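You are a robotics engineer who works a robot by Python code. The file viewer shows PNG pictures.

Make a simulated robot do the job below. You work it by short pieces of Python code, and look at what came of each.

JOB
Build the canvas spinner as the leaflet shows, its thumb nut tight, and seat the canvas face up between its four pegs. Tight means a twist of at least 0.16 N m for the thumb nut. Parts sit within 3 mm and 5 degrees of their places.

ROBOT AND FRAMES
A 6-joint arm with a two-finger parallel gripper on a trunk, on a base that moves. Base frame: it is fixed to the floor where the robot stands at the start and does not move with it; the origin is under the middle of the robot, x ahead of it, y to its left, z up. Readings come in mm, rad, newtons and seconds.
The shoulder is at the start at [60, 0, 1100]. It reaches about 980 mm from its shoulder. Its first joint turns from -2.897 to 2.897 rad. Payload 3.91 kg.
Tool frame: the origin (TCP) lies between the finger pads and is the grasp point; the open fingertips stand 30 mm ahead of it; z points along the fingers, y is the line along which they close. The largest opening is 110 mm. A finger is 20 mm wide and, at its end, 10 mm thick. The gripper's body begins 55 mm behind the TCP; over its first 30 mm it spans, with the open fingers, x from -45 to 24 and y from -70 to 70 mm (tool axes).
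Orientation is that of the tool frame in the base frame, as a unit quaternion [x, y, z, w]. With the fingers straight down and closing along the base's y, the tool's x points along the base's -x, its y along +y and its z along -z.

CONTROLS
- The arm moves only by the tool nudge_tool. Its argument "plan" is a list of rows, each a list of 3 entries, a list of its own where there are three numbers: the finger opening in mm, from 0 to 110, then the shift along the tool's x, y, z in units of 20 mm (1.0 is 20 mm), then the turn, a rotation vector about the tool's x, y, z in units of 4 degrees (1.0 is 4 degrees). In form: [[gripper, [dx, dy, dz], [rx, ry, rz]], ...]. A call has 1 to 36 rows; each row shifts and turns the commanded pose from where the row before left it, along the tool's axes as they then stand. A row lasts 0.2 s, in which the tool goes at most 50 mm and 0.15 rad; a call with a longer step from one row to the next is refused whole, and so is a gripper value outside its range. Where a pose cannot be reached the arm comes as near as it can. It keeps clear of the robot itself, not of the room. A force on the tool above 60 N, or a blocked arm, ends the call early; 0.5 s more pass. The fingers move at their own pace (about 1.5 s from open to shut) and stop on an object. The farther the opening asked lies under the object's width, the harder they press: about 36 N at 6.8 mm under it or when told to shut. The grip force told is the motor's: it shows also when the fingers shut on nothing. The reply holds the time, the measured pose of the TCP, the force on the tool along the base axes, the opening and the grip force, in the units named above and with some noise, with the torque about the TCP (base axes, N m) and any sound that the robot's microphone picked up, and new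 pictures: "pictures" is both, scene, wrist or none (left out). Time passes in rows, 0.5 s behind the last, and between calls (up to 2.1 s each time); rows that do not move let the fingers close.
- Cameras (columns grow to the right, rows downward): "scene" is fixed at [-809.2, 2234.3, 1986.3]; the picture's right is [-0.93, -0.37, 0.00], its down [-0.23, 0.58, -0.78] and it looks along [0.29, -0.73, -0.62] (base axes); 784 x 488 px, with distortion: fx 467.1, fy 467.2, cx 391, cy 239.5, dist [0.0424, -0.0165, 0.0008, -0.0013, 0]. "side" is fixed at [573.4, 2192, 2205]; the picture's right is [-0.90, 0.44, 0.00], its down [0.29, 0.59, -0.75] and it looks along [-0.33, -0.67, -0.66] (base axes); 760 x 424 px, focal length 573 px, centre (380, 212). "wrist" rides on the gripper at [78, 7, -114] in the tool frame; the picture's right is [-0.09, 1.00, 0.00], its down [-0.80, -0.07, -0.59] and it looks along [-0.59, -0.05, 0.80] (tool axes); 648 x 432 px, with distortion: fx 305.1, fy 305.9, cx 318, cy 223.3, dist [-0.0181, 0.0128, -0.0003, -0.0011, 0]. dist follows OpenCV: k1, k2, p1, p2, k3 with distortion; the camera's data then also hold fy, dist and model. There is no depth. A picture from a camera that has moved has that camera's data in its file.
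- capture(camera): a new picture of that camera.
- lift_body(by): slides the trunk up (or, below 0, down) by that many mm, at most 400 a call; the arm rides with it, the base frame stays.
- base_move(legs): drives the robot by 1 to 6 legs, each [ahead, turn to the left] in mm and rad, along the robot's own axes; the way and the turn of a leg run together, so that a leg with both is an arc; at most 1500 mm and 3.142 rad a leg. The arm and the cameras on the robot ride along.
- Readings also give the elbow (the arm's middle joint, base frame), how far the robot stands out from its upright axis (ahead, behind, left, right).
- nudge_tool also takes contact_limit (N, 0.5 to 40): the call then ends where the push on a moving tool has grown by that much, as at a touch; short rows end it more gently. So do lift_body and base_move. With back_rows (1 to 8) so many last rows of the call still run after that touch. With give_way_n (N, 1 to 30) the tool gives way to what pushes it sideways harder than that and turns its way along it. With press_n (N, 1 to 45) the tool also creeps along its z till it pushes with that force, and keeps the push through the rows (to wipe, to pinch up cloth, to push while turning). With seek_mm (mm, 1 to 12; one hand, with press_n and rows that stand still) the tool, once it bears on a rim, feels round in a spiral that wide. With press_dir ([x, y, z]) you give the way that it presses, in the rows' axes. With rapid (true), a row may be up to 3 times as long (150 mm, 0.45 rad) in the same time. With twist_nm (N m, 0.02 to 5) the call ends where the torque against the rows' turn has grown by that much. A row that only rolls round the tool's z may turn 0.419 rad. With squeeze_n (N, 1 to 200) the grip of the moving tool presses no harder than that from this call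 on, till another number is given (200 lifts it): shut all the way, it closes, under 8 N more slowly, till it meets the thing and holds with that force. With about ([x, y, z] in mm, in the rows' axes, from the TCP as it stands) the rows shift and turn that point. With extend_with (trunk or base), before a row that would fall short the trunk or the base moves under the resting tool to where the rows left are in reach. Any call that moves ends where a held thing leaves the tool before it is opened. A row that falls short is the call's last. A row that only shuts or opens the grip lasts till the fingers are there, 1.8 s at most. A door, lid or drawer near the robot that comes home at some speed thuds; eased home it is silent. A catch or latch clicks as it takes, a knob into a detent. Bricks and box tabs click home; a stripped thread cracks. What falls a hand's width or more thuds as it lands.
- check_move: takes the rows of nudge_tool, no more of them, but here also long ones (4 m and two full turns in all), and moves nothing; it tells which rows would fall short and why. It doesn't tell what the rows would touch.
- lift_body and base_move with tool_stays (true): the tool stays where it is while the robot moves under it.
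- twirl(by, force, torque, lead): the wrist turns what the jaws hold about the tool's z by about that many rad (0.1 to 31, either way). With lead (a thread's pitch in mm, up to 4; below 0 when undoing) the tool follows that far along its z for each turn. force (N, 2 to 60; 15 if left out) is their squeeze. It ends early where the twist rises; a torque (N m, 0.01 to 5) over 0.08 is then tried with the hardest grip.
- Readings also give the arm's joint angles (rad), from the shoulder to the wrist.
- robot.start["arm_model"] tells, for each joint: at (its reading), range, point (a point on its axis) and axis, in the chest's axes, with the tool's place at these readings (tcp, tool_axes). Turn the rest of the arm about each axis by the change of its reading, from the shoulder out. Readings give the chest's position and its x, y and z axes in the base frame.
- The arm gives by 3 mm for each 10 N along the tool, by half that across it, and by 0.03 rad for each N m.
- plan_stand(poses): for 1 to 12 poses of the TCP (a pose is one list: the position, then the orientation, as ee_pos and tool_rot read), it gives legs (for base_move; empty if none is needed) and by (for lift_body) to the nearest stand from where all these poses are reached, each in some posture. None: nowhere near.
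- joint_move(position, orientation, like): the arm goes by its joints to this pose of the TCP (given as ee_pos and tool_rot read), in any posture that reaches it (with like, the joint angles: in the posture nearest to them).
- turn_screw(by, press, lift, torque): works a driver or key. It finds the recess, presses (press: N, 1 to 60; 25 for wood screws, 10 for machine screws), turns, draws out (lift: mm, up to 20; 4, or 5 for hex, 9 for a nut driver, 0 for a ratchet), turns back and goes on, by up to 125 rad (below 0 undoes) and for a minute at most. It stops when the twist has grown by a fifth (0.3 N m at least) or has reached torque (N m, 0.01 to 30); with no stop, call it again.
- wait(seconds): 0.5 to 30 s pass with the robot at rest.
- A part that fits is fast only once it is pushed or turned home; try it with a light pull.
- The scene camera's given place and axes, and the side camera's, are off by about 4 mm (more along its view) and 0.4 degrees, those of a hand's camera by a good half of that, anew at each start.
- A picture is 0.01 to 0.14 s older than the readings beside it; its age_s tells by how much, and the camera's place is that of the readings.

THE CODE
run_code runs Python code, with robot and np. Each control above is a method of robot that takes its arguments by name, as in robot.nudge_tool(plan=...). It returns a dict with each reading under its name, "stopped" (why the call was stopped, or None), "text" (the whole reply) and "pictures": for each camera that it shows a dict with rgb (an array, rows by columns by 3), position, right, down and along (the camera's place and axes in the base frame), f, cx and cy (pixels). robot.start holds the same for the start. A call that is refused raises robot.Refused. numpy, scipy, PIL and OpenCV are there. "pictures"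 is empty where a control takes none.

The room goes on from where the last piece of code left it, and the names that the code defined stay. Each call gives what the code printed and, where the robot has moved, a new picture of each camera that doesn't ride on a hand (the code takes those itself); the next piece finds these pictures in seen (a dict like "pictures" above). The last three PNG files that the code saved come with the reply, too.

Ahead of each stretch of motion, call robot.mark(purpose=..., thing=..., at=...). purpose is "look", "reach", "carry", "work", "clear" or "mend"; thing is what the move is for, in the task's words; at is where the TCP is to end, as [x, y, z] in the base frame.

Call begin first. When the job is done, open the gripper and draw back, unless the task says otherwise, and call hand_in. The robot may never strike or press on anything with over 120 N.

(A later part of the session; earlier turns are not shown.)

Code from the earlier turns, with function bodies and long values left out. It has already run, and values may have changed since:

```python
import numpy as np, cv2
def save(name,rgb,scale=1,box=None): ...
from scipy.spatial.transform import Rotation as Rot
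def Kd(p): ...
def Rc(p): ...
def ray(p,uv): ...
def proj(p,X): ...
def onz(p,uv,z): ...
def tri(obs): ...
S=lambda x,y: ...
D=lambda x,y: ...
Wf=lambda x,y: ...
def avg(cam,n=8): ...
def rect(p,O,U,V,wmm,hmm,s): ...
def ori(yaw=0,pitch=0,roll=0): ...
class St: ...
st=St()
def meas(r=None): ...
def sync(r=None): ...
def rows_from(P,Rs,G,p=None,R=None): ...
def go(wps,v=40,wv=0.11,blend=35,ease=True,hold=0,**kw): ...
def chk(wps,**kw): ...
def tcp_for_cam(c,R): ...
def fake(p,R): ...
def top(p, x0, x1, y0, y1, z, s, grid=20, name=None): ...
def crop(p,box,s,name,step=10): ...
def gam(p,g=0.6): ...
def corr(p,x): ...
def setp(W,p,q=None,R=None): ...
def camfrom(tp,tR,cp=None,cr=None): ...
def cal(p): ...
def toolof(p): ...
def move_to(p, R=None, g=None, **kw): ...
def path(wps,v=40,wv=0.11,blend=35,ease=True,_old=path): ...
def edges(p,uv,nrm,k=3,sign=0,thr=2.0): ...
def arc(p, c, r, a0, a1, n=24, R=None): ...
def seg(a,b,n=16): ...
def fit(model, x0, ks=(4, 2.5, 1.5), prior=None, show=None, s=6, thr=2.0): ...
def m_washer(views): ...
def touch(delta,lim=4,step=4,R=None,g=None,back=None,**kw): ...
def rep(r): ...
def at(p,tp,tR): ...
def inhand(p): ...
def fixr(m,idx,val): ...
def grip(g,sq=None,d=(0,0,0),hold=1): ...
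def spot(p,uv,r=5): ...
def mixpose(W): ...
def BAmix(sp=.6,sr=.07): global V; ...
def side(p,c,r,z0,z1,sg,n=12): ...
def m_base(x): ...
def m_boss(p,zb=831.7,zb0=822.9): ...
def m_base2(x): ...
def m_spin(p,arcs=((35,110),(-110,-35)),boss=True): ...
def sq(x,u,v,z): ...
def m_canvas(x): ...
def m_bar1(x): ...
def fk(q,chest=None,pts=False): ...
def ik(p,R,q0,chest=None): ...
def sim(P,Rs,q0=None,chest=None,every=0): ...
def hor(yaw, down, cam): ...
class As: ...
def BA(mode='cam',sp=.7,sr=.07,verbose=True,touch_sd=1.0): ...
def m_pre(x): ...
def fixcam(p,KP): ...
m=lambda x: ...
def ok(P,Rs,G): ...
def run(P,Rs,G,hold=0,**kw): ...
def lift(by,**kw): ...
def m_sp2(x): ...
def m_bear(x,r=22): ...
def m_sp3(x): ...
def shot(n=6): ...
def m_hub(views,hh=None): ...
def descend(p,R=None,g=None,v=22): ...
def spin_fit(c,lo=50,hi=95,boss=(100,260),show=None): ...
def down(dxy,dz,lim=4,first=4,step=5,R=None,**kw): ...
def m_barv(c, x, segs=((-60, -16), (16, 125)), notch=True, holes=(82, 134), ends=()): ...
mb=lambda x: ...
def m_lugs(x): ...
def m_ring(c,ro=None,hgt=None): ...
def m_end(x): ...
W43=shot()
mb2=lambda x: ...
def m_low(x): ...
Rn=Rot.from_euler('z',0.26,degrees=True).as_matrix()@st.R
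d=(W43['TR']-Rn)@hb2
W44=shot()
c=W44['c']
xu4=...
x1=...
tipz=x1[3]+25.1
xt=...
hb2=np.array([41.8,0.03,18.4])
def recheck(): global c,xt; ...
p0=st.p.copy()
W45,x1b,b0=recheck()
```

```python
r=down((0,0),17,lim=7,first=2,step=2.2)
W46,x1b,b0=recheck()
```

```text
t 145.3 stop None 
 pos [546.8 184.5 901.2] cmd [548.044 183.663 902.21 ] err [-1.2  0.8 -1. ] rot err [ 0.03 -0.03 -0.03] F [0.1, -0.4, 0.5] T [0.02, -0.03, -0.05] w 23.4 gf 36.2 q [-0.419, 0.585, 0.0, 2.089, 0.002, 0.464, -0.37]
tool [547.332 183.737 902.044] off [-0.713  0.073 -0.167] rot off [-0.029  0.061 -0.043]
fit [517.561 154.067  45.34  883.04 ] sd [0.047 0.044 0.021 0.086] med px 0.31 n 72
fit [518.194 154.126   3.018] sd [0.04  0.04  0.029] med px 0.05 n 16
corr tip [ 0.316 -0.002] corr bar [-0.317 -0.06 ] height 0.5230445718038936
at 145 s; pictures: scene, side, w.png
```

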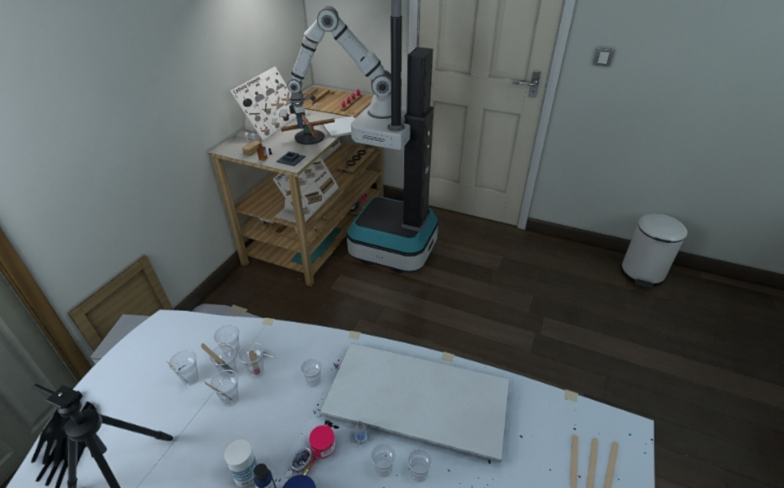

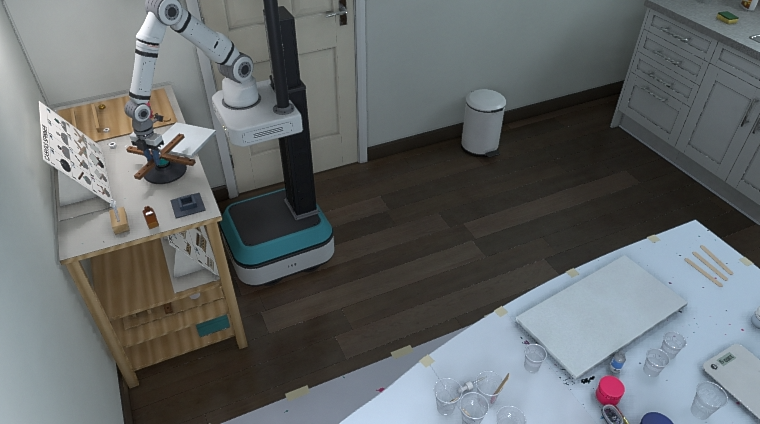

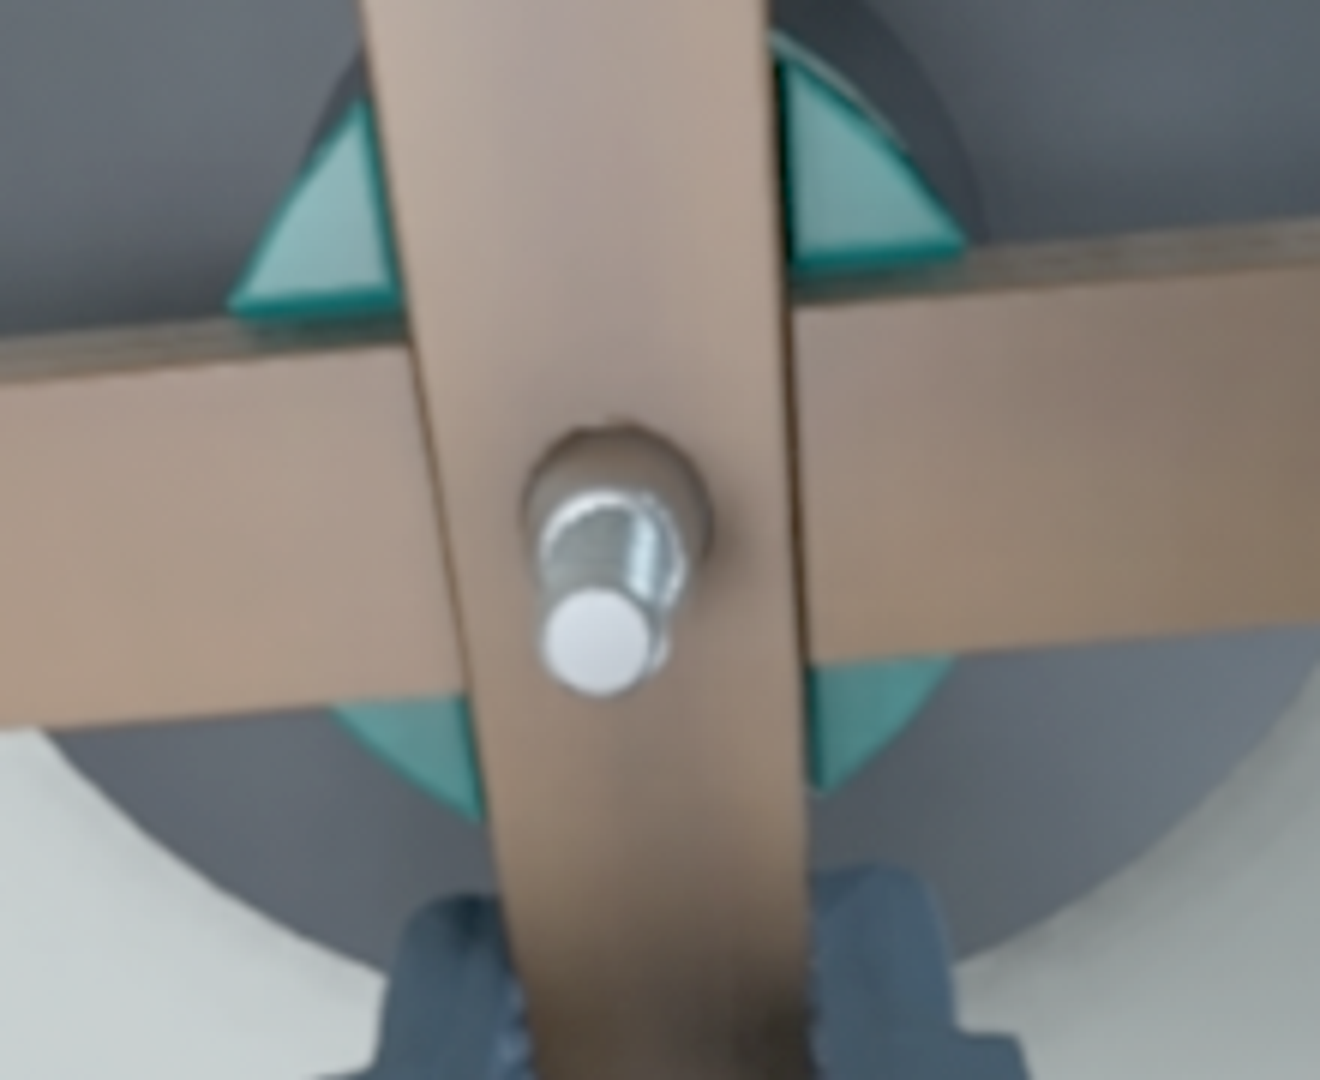

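```python
robot.mark(purpose="clear",thing="upper bar",at=[547,184,955])
r=grip(42,hold=2)
robot.mark(purpose="reach",thing="spacer",at=[691,-242,841.5])
r=go([([547.3,183.7,962],st.R,42),([675,-190,950],ori(0),42),([690,-242,888],ori(0),42)],v=42)
print(r['text'])
S1=shot(); save('w.png',gam(S1)['rgb'],2)
```

```text
t 146.5 stop None 
 pos [546.9 184.6 900.8] cmd [547.332 183.737 902.044] err [-0.4  0.9 -1.2] rot err [ 0.06 -0.09  0.02] F [0.1, -1.0, -0.1] T [0.04, 0.03, 0.05] w 42.3 gf 0.1 q [-0.419, 0.586, 0.0, 2.089, 0.002, 0.463, -0.37]
   {'mean force': [0.05, 0.1, -0.38]}
t 149.9 stop None 
 pos [ 689.9 -240.2  886.9] cmd [ 690. -242.  888.] err [-0.1  1.8 -1.1] rot err [-0.11  0.    0.23] F [0.2, 0.7, -0.4] T [0.0, 0.01, 0.01] w 42.3 gf 0.1 q [0.407, 0.86, 0.0, 1.539, -0.002, 0.738, -0.412]
t: 149.9
ee_pos: [689.9, -240.2, 886.9]
tool_rot: [-0.002, 1.0, -0.001, 0.0]
contact_force: [0.2, 0.7, -0.4]
wrist_torque: [0.0, 0.01, 0.01]
width: 42.3
grasp_force: 0.1
joint angles: [0.407, 0.86, 0.0, 1.539, -0.002, 0.738, -0.412]
elbow: [434.7, -132.1, 1342.0]
joints allow a turn about the tool's z of: [3.316, -2.618]
trunk travel left (down, up): [-533.0, 77.0]
robot x, y, heading: [75.7, 1.5, 0.001]
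stands out: [674.0, 260.0, 263.0, 296.0]
chest position: [74.8, -1.2, 1109.2]
chest axes: [[1.0, 0.0001, -0.0002], [-0.0001, 1.0, 0.0001], [0.0002, -0.0001, 1.0]]
tool [ 690.65  -240.452  887.591] off [ 0.65   1.548 -0.409] rot off [-0.075 -0.086  0.326]
at 150 s; pictures: scene, side, w.png
```

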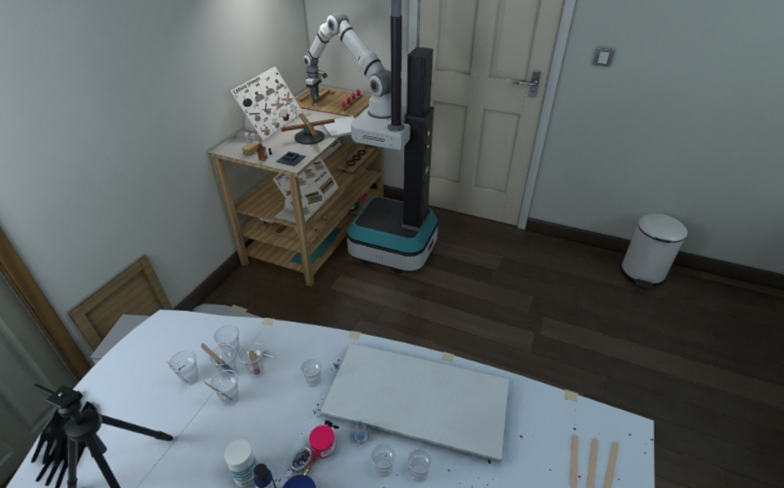

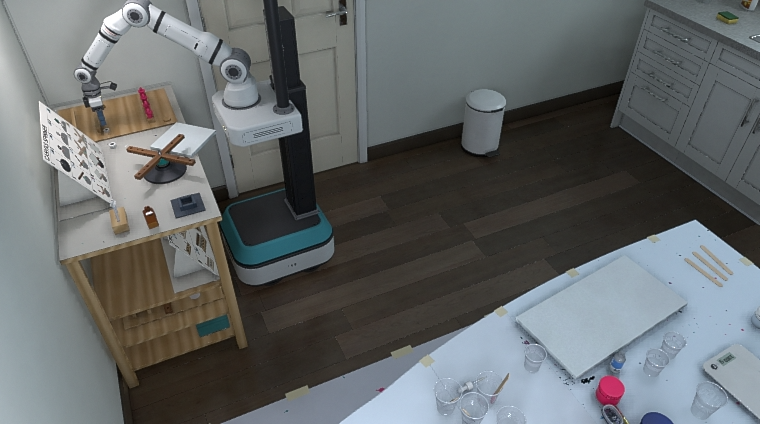

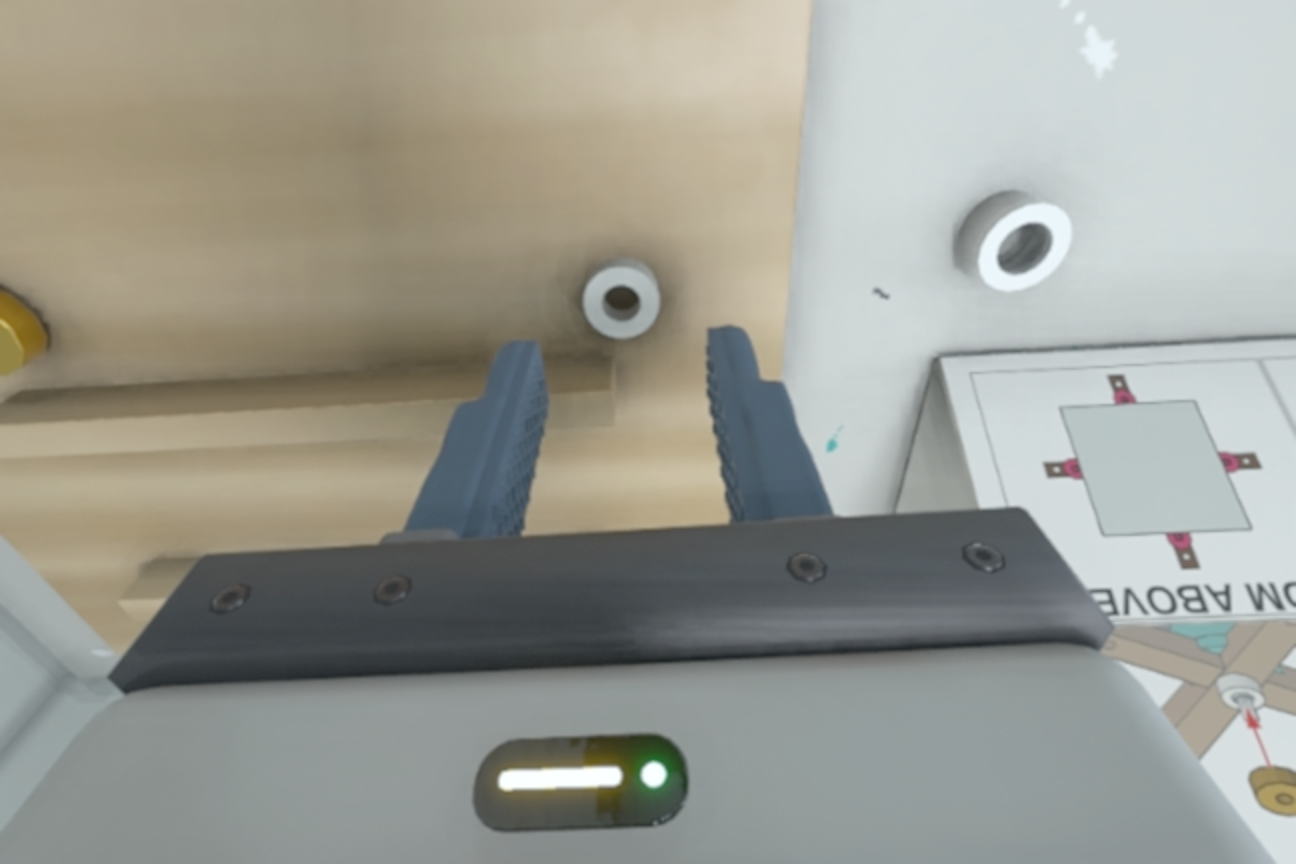

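```python
c=S1['c']
xs=fit(lambda x:[(c,arc(c,[x[0],x[1],817.5],x[2],-180,180,32)),(c,arc(c,[x[0],x[1],817.5],x[3],-180,180,24)),(c,arc(c,[x[0],x[1],817.5-x[4]],x[2],130,230,12))],[691,-242,12,6.15,9],ks=(6,4,2,1.5),show='f.png')
print(S1['T'])
crop(gam(S1),(0,130,60,200),10,'n.png');
```

```text
fit [ 691.369 -242.448   12.046    6.064   -0.079] sd [0.04  0.04  0.04  0.042 0.257] med px 0.06 n 66
[ 690.65  -240.452  887.591]
at 150 s; pictures: f.png, n.png
```

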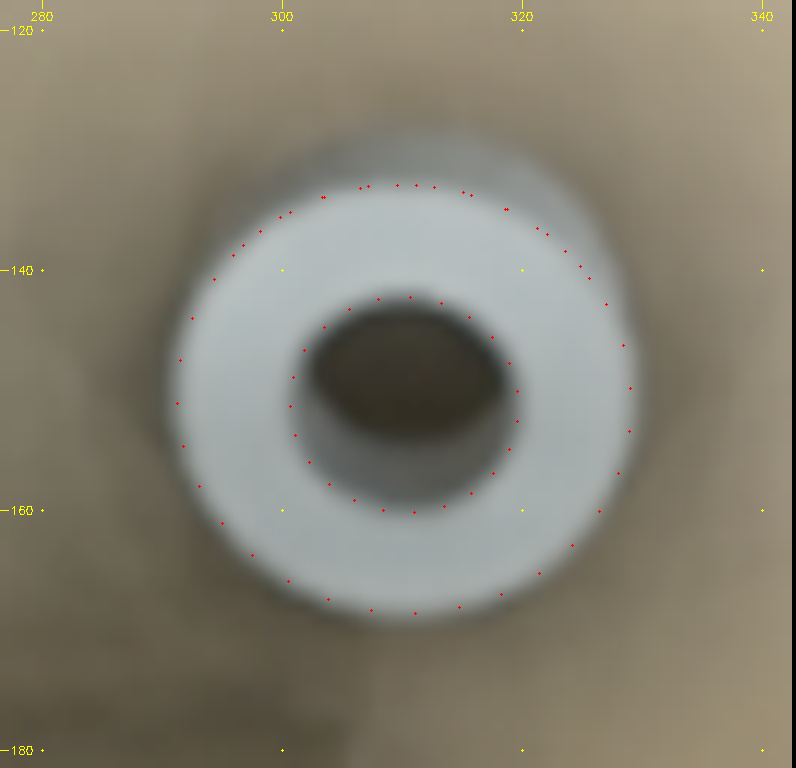

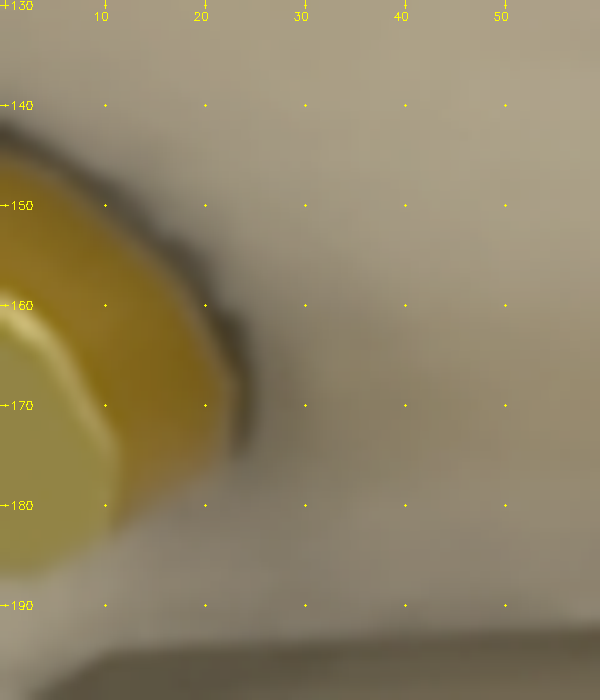

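```python
r=descend([691.3,-242.2,841.8],ori(0),42)
r=grip(0,sq=25,hold=3)
S2=shot(); c=S2['c']
xs2=fit(lambda x:[(c,arc(c,[x[0],x[1],817.5],x[2],125,235,16)),(c,arc(c,[x[0],x[1],817.5],x[2],-50,50,16)),(c,arc(c,[x[0],x[1],817.5],x[3],-180,180,24))],[691.4,-242.4,12,6.15],ks=(6,4,2,1.5),show='f.png')
hs=S2['TR'].T@(np.array([*xs2[:2],817.5])-S2['T']); print('spacer top in tool',hs)
save('w.png',gam(S2)['rgb'],2)
```

```text
t 151.3 stop None 
 pos [ 694.2 -242.8  843.4] cmd [ 691.3 -242.2  841.8] err [ 2.9 -0.6  1.6] rot err [-0.23 -0.11 -0.11] F [0.7, 0.4, 0.9] T [-0.02, 0.02, 0.01] w 42.3 gf 0.1 q [0.408, 0.944, 0.0, 1.517, -0.003, 0.677, -0.405]
t 153.1 stop None 
 pos [ 692.  -242.6  843.1] cmd [ 691.3 -242.2  841.8] err [ 0.7 -0.4  1.3] rot err [-0.23 -0.11 -0.11] F [-0.1, 0.0, 0.5] T [0.03, -0.02, 0.0] w 22.3 gf 21.4 q [0.41, 0.942, 0.0, 1.518, -0.003, 0.677, -0.405]
   {'mean force': [0.07, 0.21, 0.59]}
tool [ 692.288 -243.601  843.959] off [ 0.988 -1.401  2.159] rot off [-0.189 -0.135 -0.12 ]
fit [ 690.966 -243.846   12.04     6.11 ] sd [0.031 0.041 0.033 0.037] med px 0.07 n 55
spacer top in tool [ 1.384 -0.161 26.456]
at 153 s; pictures: scene, side, f.png, w.png
```

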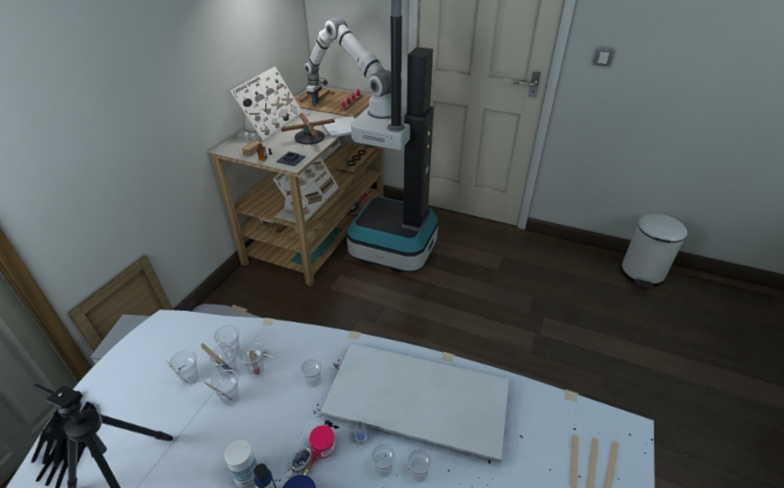

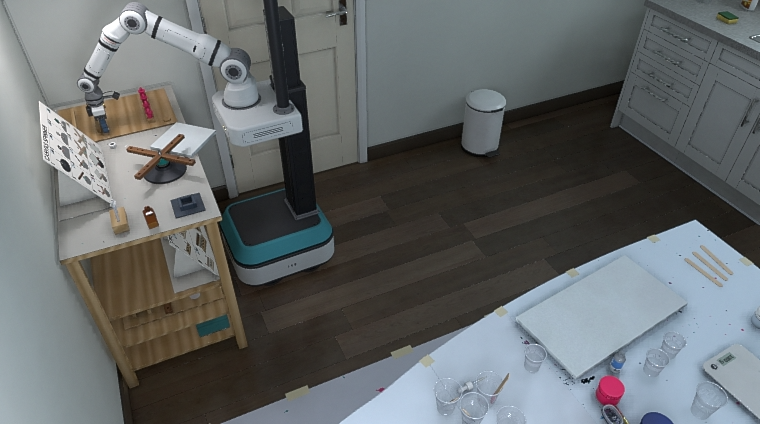

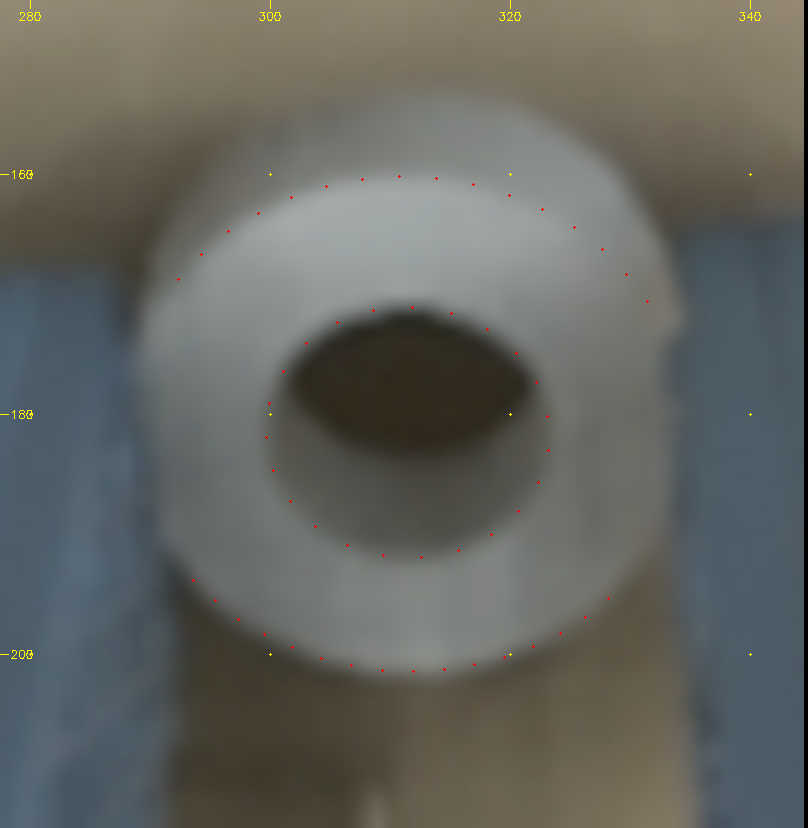

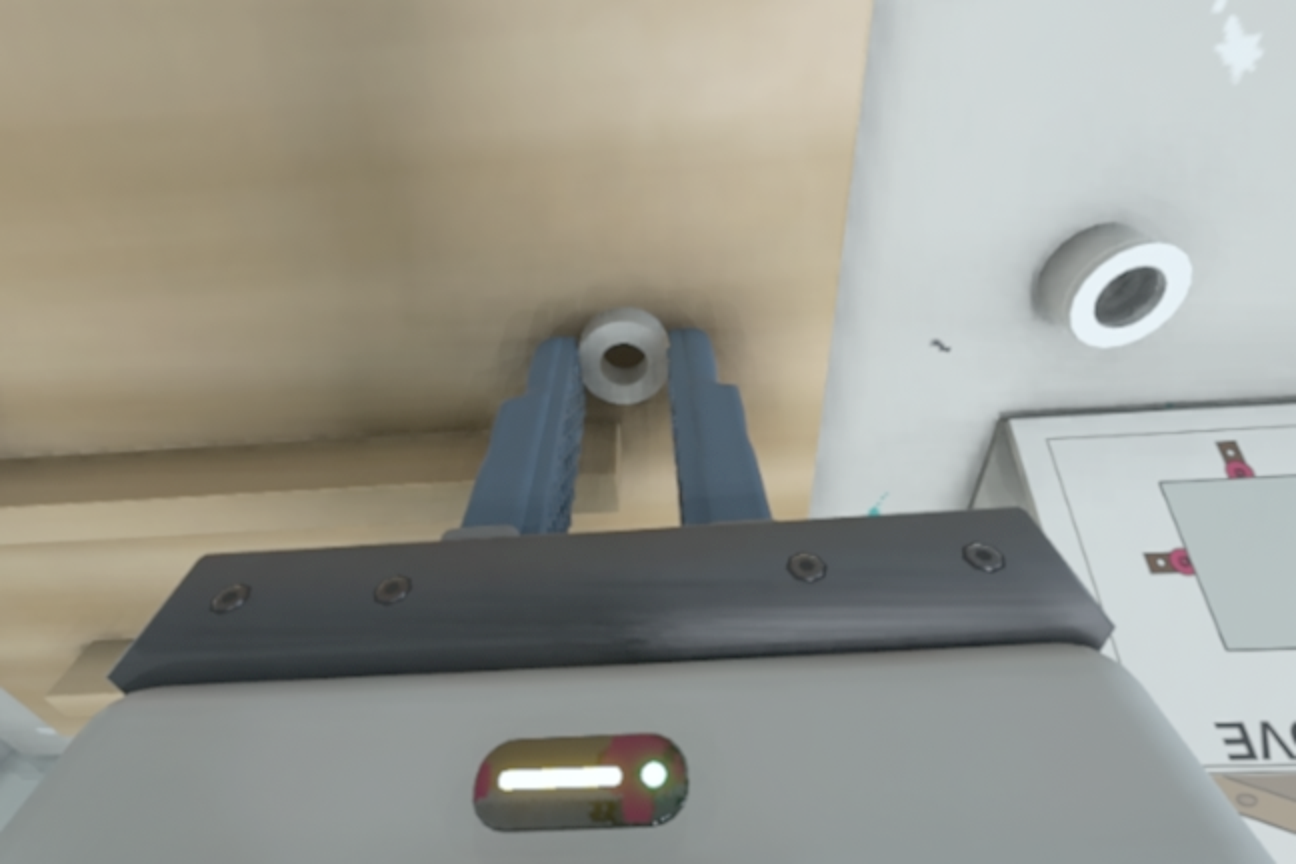

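```python
robot.mark(purpose="carry",thing="spacer",at=[521,153,919])
r=go([([690,-240,900],ori(0),0),([640,-110,975],ori(0),0),([521.2,153,985],ori(0),0),([521.2,153,958],ori(0),0)],v=42,blend=30,hold=1)
S3=shot(); c=S3['c']; save('w.png',gam(S3)['rgb'],2)
print(x1)
```

```text
t 156.6 stop None 
 pos [521.9 152.5 957.6] cmd [521.2 153.  958. ] err [ 0.7 -0.5 -0.4] rot err [ 0.34  0.   -0.11] F [1.0, 0.2, 0.1] T [-0.01, -0.02, 0.0] w 22.3 gf 21.0 q [-0.372, 0.407, 0.0, 2.192, 0.009, 0.543, 0.367]
tool [521.29  152.097 958.254] off [ 0.09  -0.903  0.254] rot off [ 0.287  0.031 -0.198]
[518.433 154.658  45.216 883.312]
at 157 s; pictures: scene, side, w.png
```

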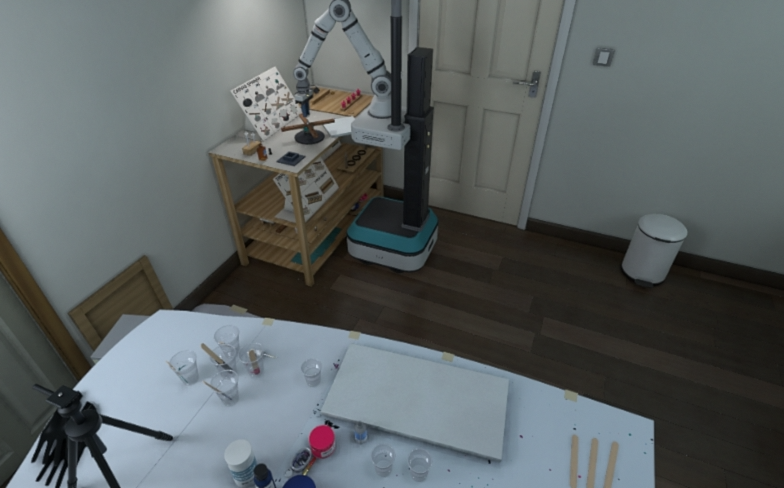

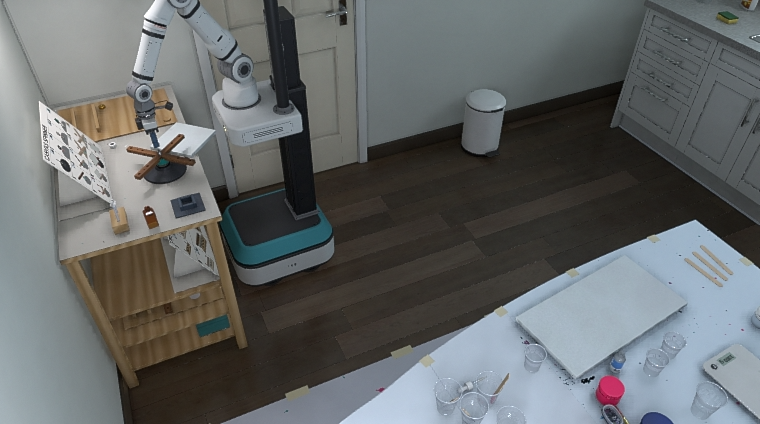

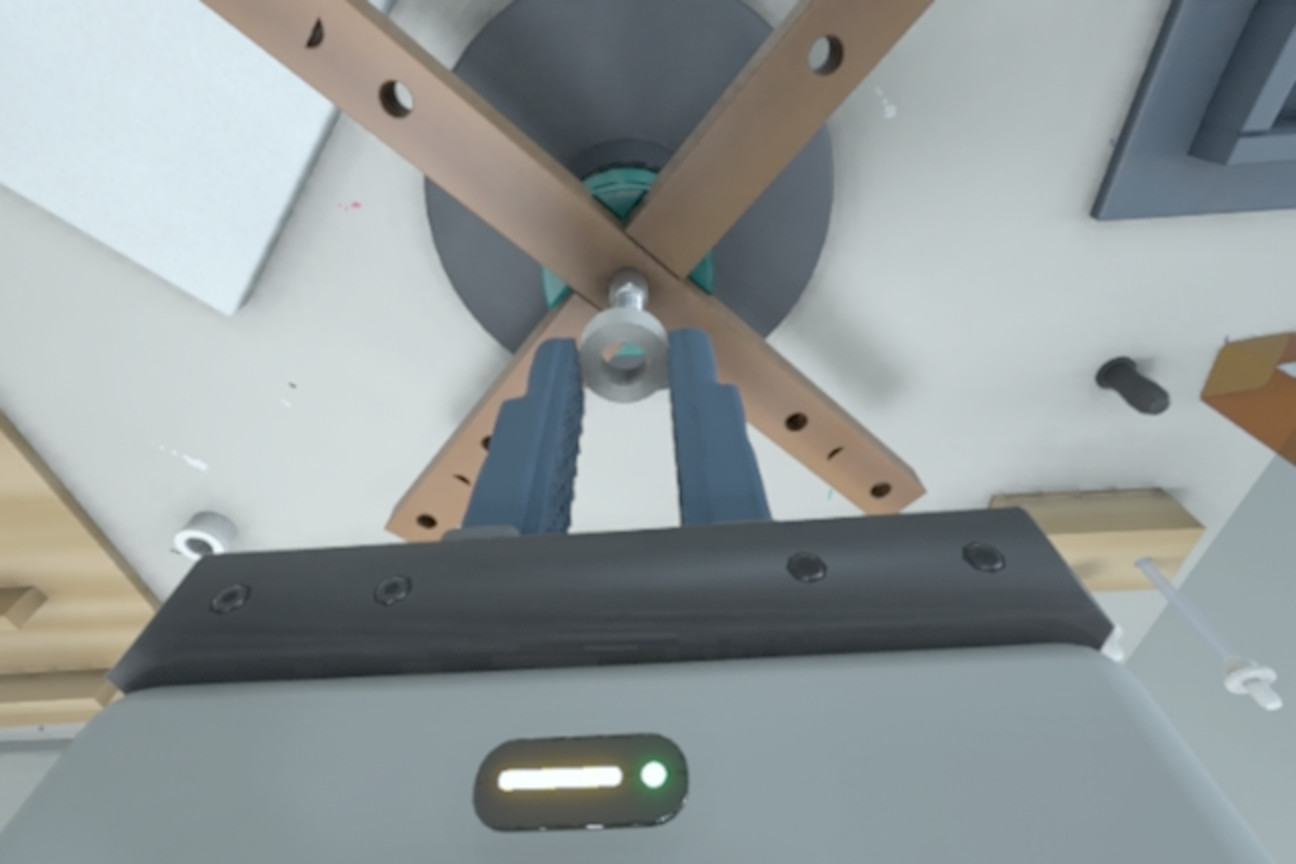

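```python
def ring_in_hand(W,h0,ro=12.05,ri=6.1,show=None):
    c=W['c'];T=W['T'];TR=W['TR']; b=T+TR@h0
    x=fit(lambda x:[(c,arc(c,[x[0],x[1],b[2]],ro,125,235,16)),(c,arc(c,[x[0],x[1],b[2]],ro,-50,50,16)),(c,arc(c,[x[0],x[1],b[2]],ri,-180,180,24))],b[:2],ks=(3,2,1.5),show=show)
    return TR.T@(np.array([*x,b[2]])-T)
hs2=ring_in_hand(S3,hs); print(hs2)
def m_cross(c,holes,edges_):
    def m(x):
        o=[(c,arc(c,sq(x,u,v,x[3]),4.2,-180,180,14)) for u,v in holes]
        for (u0,v0,u1,v1) in edges_: o.append((c,seg(sq(x,u0,v0,x[3]),sq(x,u1,v1,x[3]),12)))
        return o
    return m
c=S3['c']
xc=fit(m_cross(c,[(-82,0),(0,82),(82,0),(134,0),(0,-134)],[(-100,-12,-20,-12),(12,25,12,90)]),[519.8,153.1,45.2,883.3],ks=(6,4,2,1.5),thr=1.2,show='f.png')
b=S3['T']+S3['TR']@hs2; print('corr',xc[:2]-b[:2],'spacer bottom over bars',b[2]-8.8-xc[3])
xt=fit(lambda y:[(c,arc(c,[y[0],y[1],xc[3]],6.1,100,260,16))],xc[:2],ks=(3,2,1.5),thr=1.2,show='g.png')
```

```text
fit [519.848 152.075] sd [0.052 0.079] med px 0.42 n 53
[ 1.428 -0.159 26.456]
fit [518.238 152.996  44.998 882.911] sd [0.062 0.047 0.031 0.107] med px 0.28 n 93
corr [-1.61   0.921] spacer bottom over bars 40.08654342235991
fit [517.63  152.787] sd [0.081 0.133] med px 0.18 n 13
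at 157 s; pictures: f.png, g.png
```

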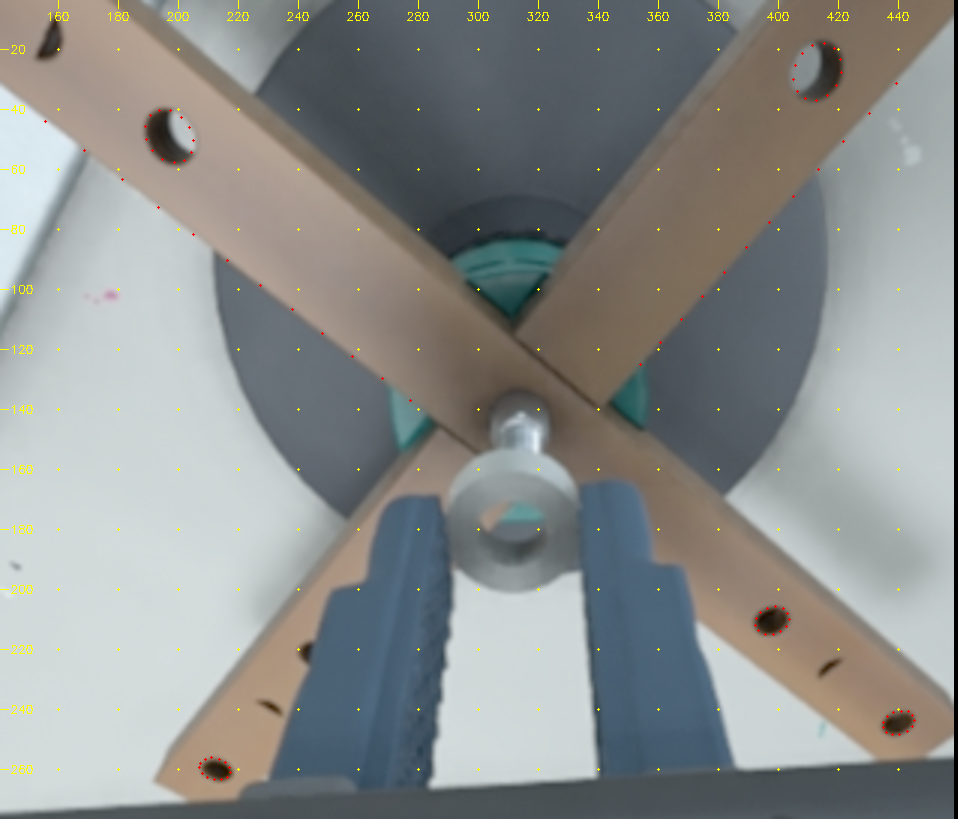

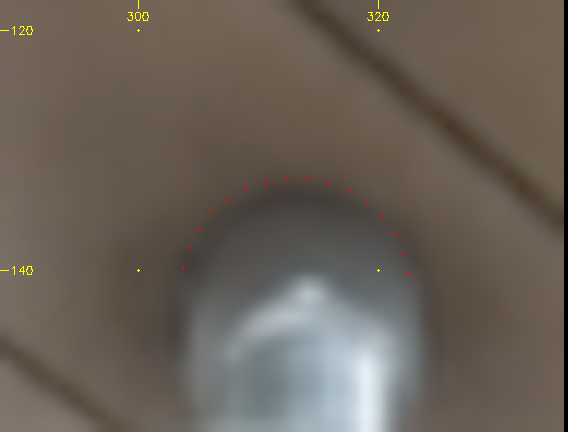

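```python
a=crop(gam(S2),(280,145,345,210),9,None); b_=crop(gam(S3),(280,145,345,210),9,None); save('f.png',np.hstack([a,b_]))
c=S3['c'];T=S3['T'];TR=S3['TR']; b=T+TR@hs
def m(x):
    R=Rot.from_euler('y',x[3],degrees=True).as_matrix(); o=x[:3]
    return [(c,arc(c,o,12.04,125,235,16,R)),(c,arc(c,o,12.04,-50,50,16,R)),(c,arc(c,o,6.11,-180,180,24,R)),(c,arc(c,o-R[:,2]*8.8,12.04,130,230,12,R))]
x=fit(m,[*b,0],ks=(3,2,1.5),thr=1.0,show='g.png'); print(TR.T@(x[:3]-T))
```

```text
fit [520.43  152.022 930.741   1.144] sd [0.233 0.064 0.462 0.473] med px 0.22 n 64
[ 0.845 -0.216 27.513]
at 157 s; pictures: f.png, g.png
```

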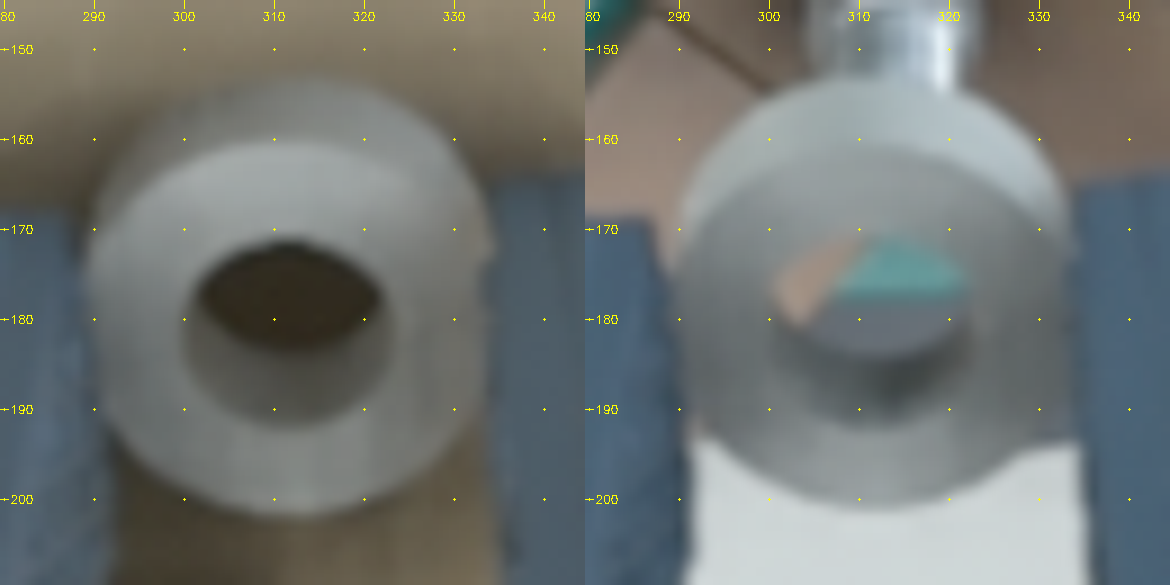

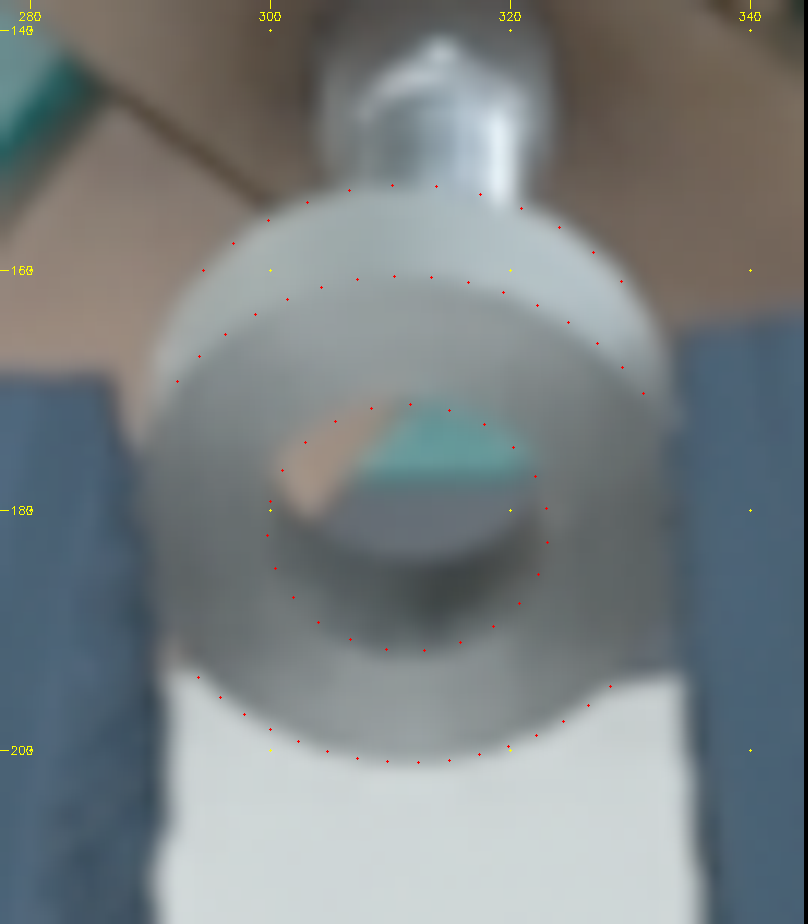

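```python
r=down([-1.4,0.75],42,lim=5,first=6,step=5,R=ori(0))
S4=shot(); c=S4['c']; b=S4['T']+S4['TR']@hs
xc=fit(m_cross(c,[(82,0),(134,0),(0,-134)],[(-70,-12,-25,-12),(12,25,12,70)]),xc,ks=(6,4,2,1.5),thr=1.2)
print('corr',xc[:2]-b[:2],'spacer bottom over bars',b[2]-8.8-xc[3]); save('w.png',gam(S4)['rgb'][60:260,180:460],5)
```

```text
t 158.8 stop stopped in row 8: the force on the tool changed by as much as was asked; the commanded pose now lies on the row's line, as far along as the tool got 
 pos [520.7 155.4 929. ] cmd [519.89  152.847 929.   ] err [ 0.8  2.6 -0. ] rot err [-0.11  0.23  0.23] F [-0.2, -0.7, 0.5] T [-0.01, 0.01, 0.01] w 22.3 gf 21.3 q [-0.384, 0.473, 0.0, 2.199, -0.005, 0.473, 0.384]
tool [520.311 155.251 928.994] off [ 0.421  2.405 -0.006] rot off [-0.201  0.244  0.22 ]
fit [518.606 153.361  44.989 883.624] sd [0.171 0.054 0.039 0.24 ] med px 0.18 n 52
corr [-0.209 -1.631] spacer bottom over bars 10.120438303008996
at 159 s; pictures: scene, side, w.png
```

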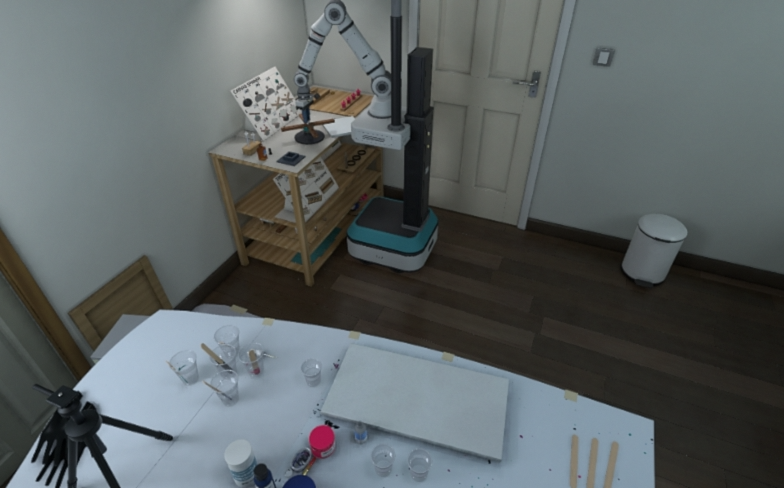

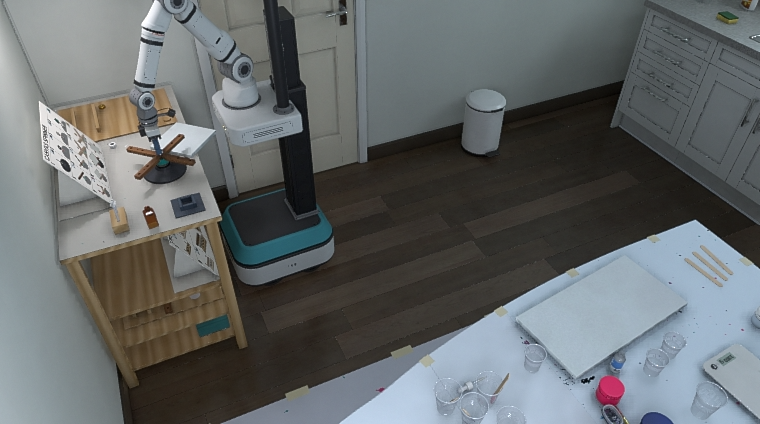

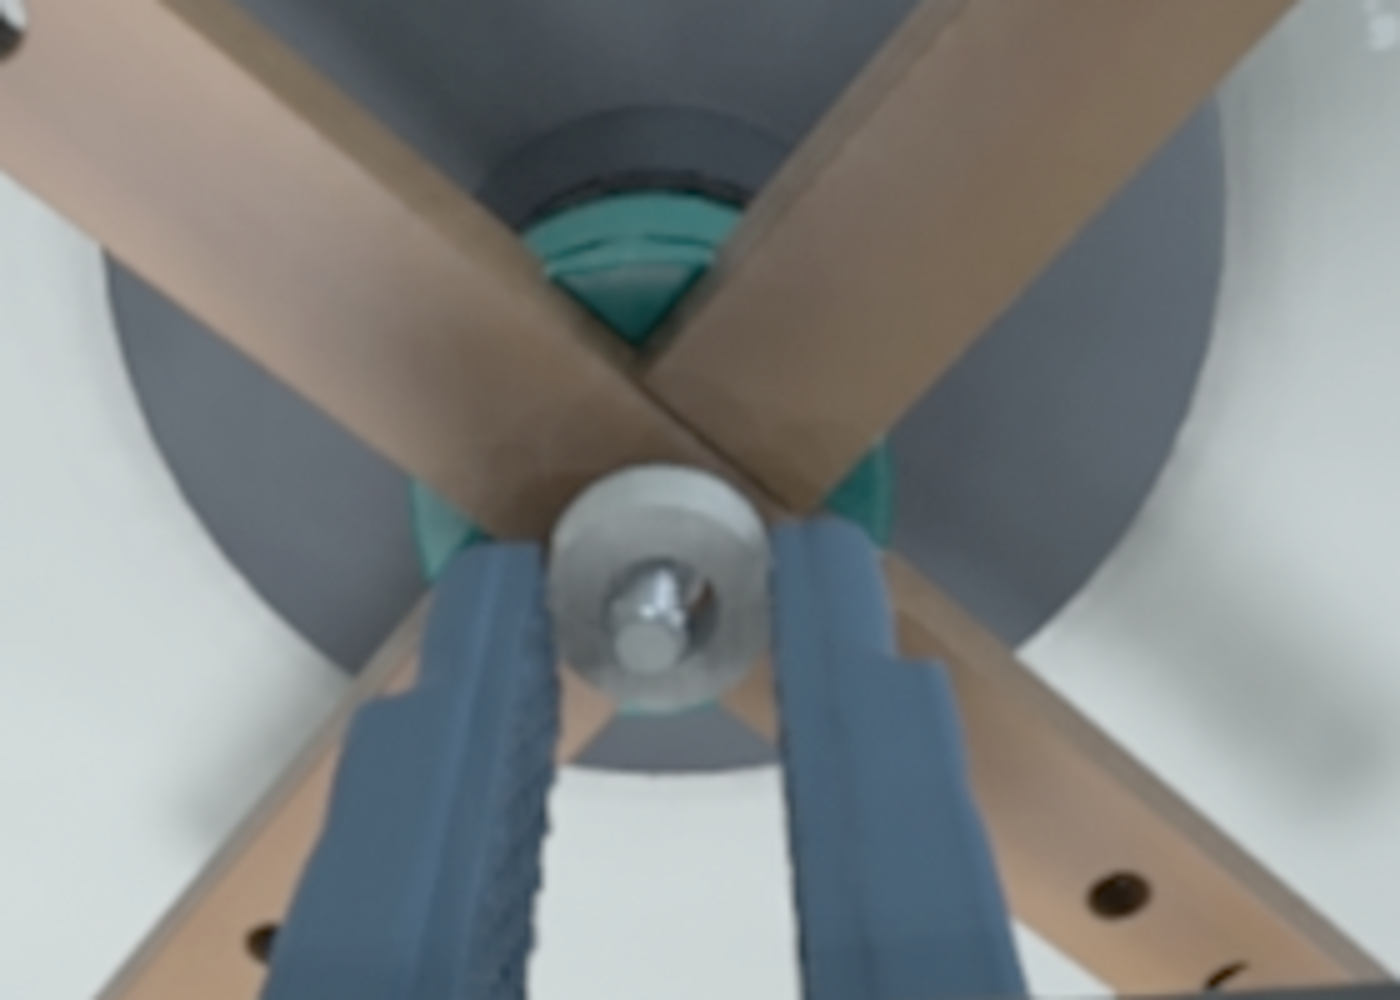

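```python
r=down([-0.2,-1.4],11.5,lim=7,first=0.5,step=3,R=ori(0))
S4=shot(); c=S4['c']; b=S4['T']+S4['TR']@hs
xc=fit(m_cross(c,[(82,0),(134,0),(0,-134)],[(-70,-12,-25,-12),(12,25,12,70)]),xc,ks=(6,4,2,1.5),thr=1.2)
print('corr',xc[:2]-b[:2],'spacer bottom over bars',b[2]-8.8-xc[3]); save('w.png',gam(S4)['rgb'][110:240,230:400],7)
```

```text
t 160.4 stop stopped in row 5: the force on the tool changed by as much as was asked; the commanded pose now lies on the row's line, as far along as the tool got 
 pos [521.2 153.1 919. ] cmd [520.111 153.851 919.   ] err [ 1.1 -0.8 -0. ] rot err [-0.11  0.23  0.23] F [0.3, -0.2, 1.7] T [-0.04, 0.0, -0.01] w 22.3 gf 21.1 q [-0.38, 0.494, 0.0, 2.201, -0.005, 0.45, 0.382]
tool [520.987 153.572 919.611] off [ 0.877 -0.279  0.611] rot off [-0.216  0.229  0.263]
fit [519.701 152.671  45.119 882.551] sd [0.155 0.049 0.036 0.223] med px 0.13 n 47
corr [ 0.202 -0.634] spacer bottom over bars 1.809972545711389
at 160 s; pictures: scene, side, w.png
```

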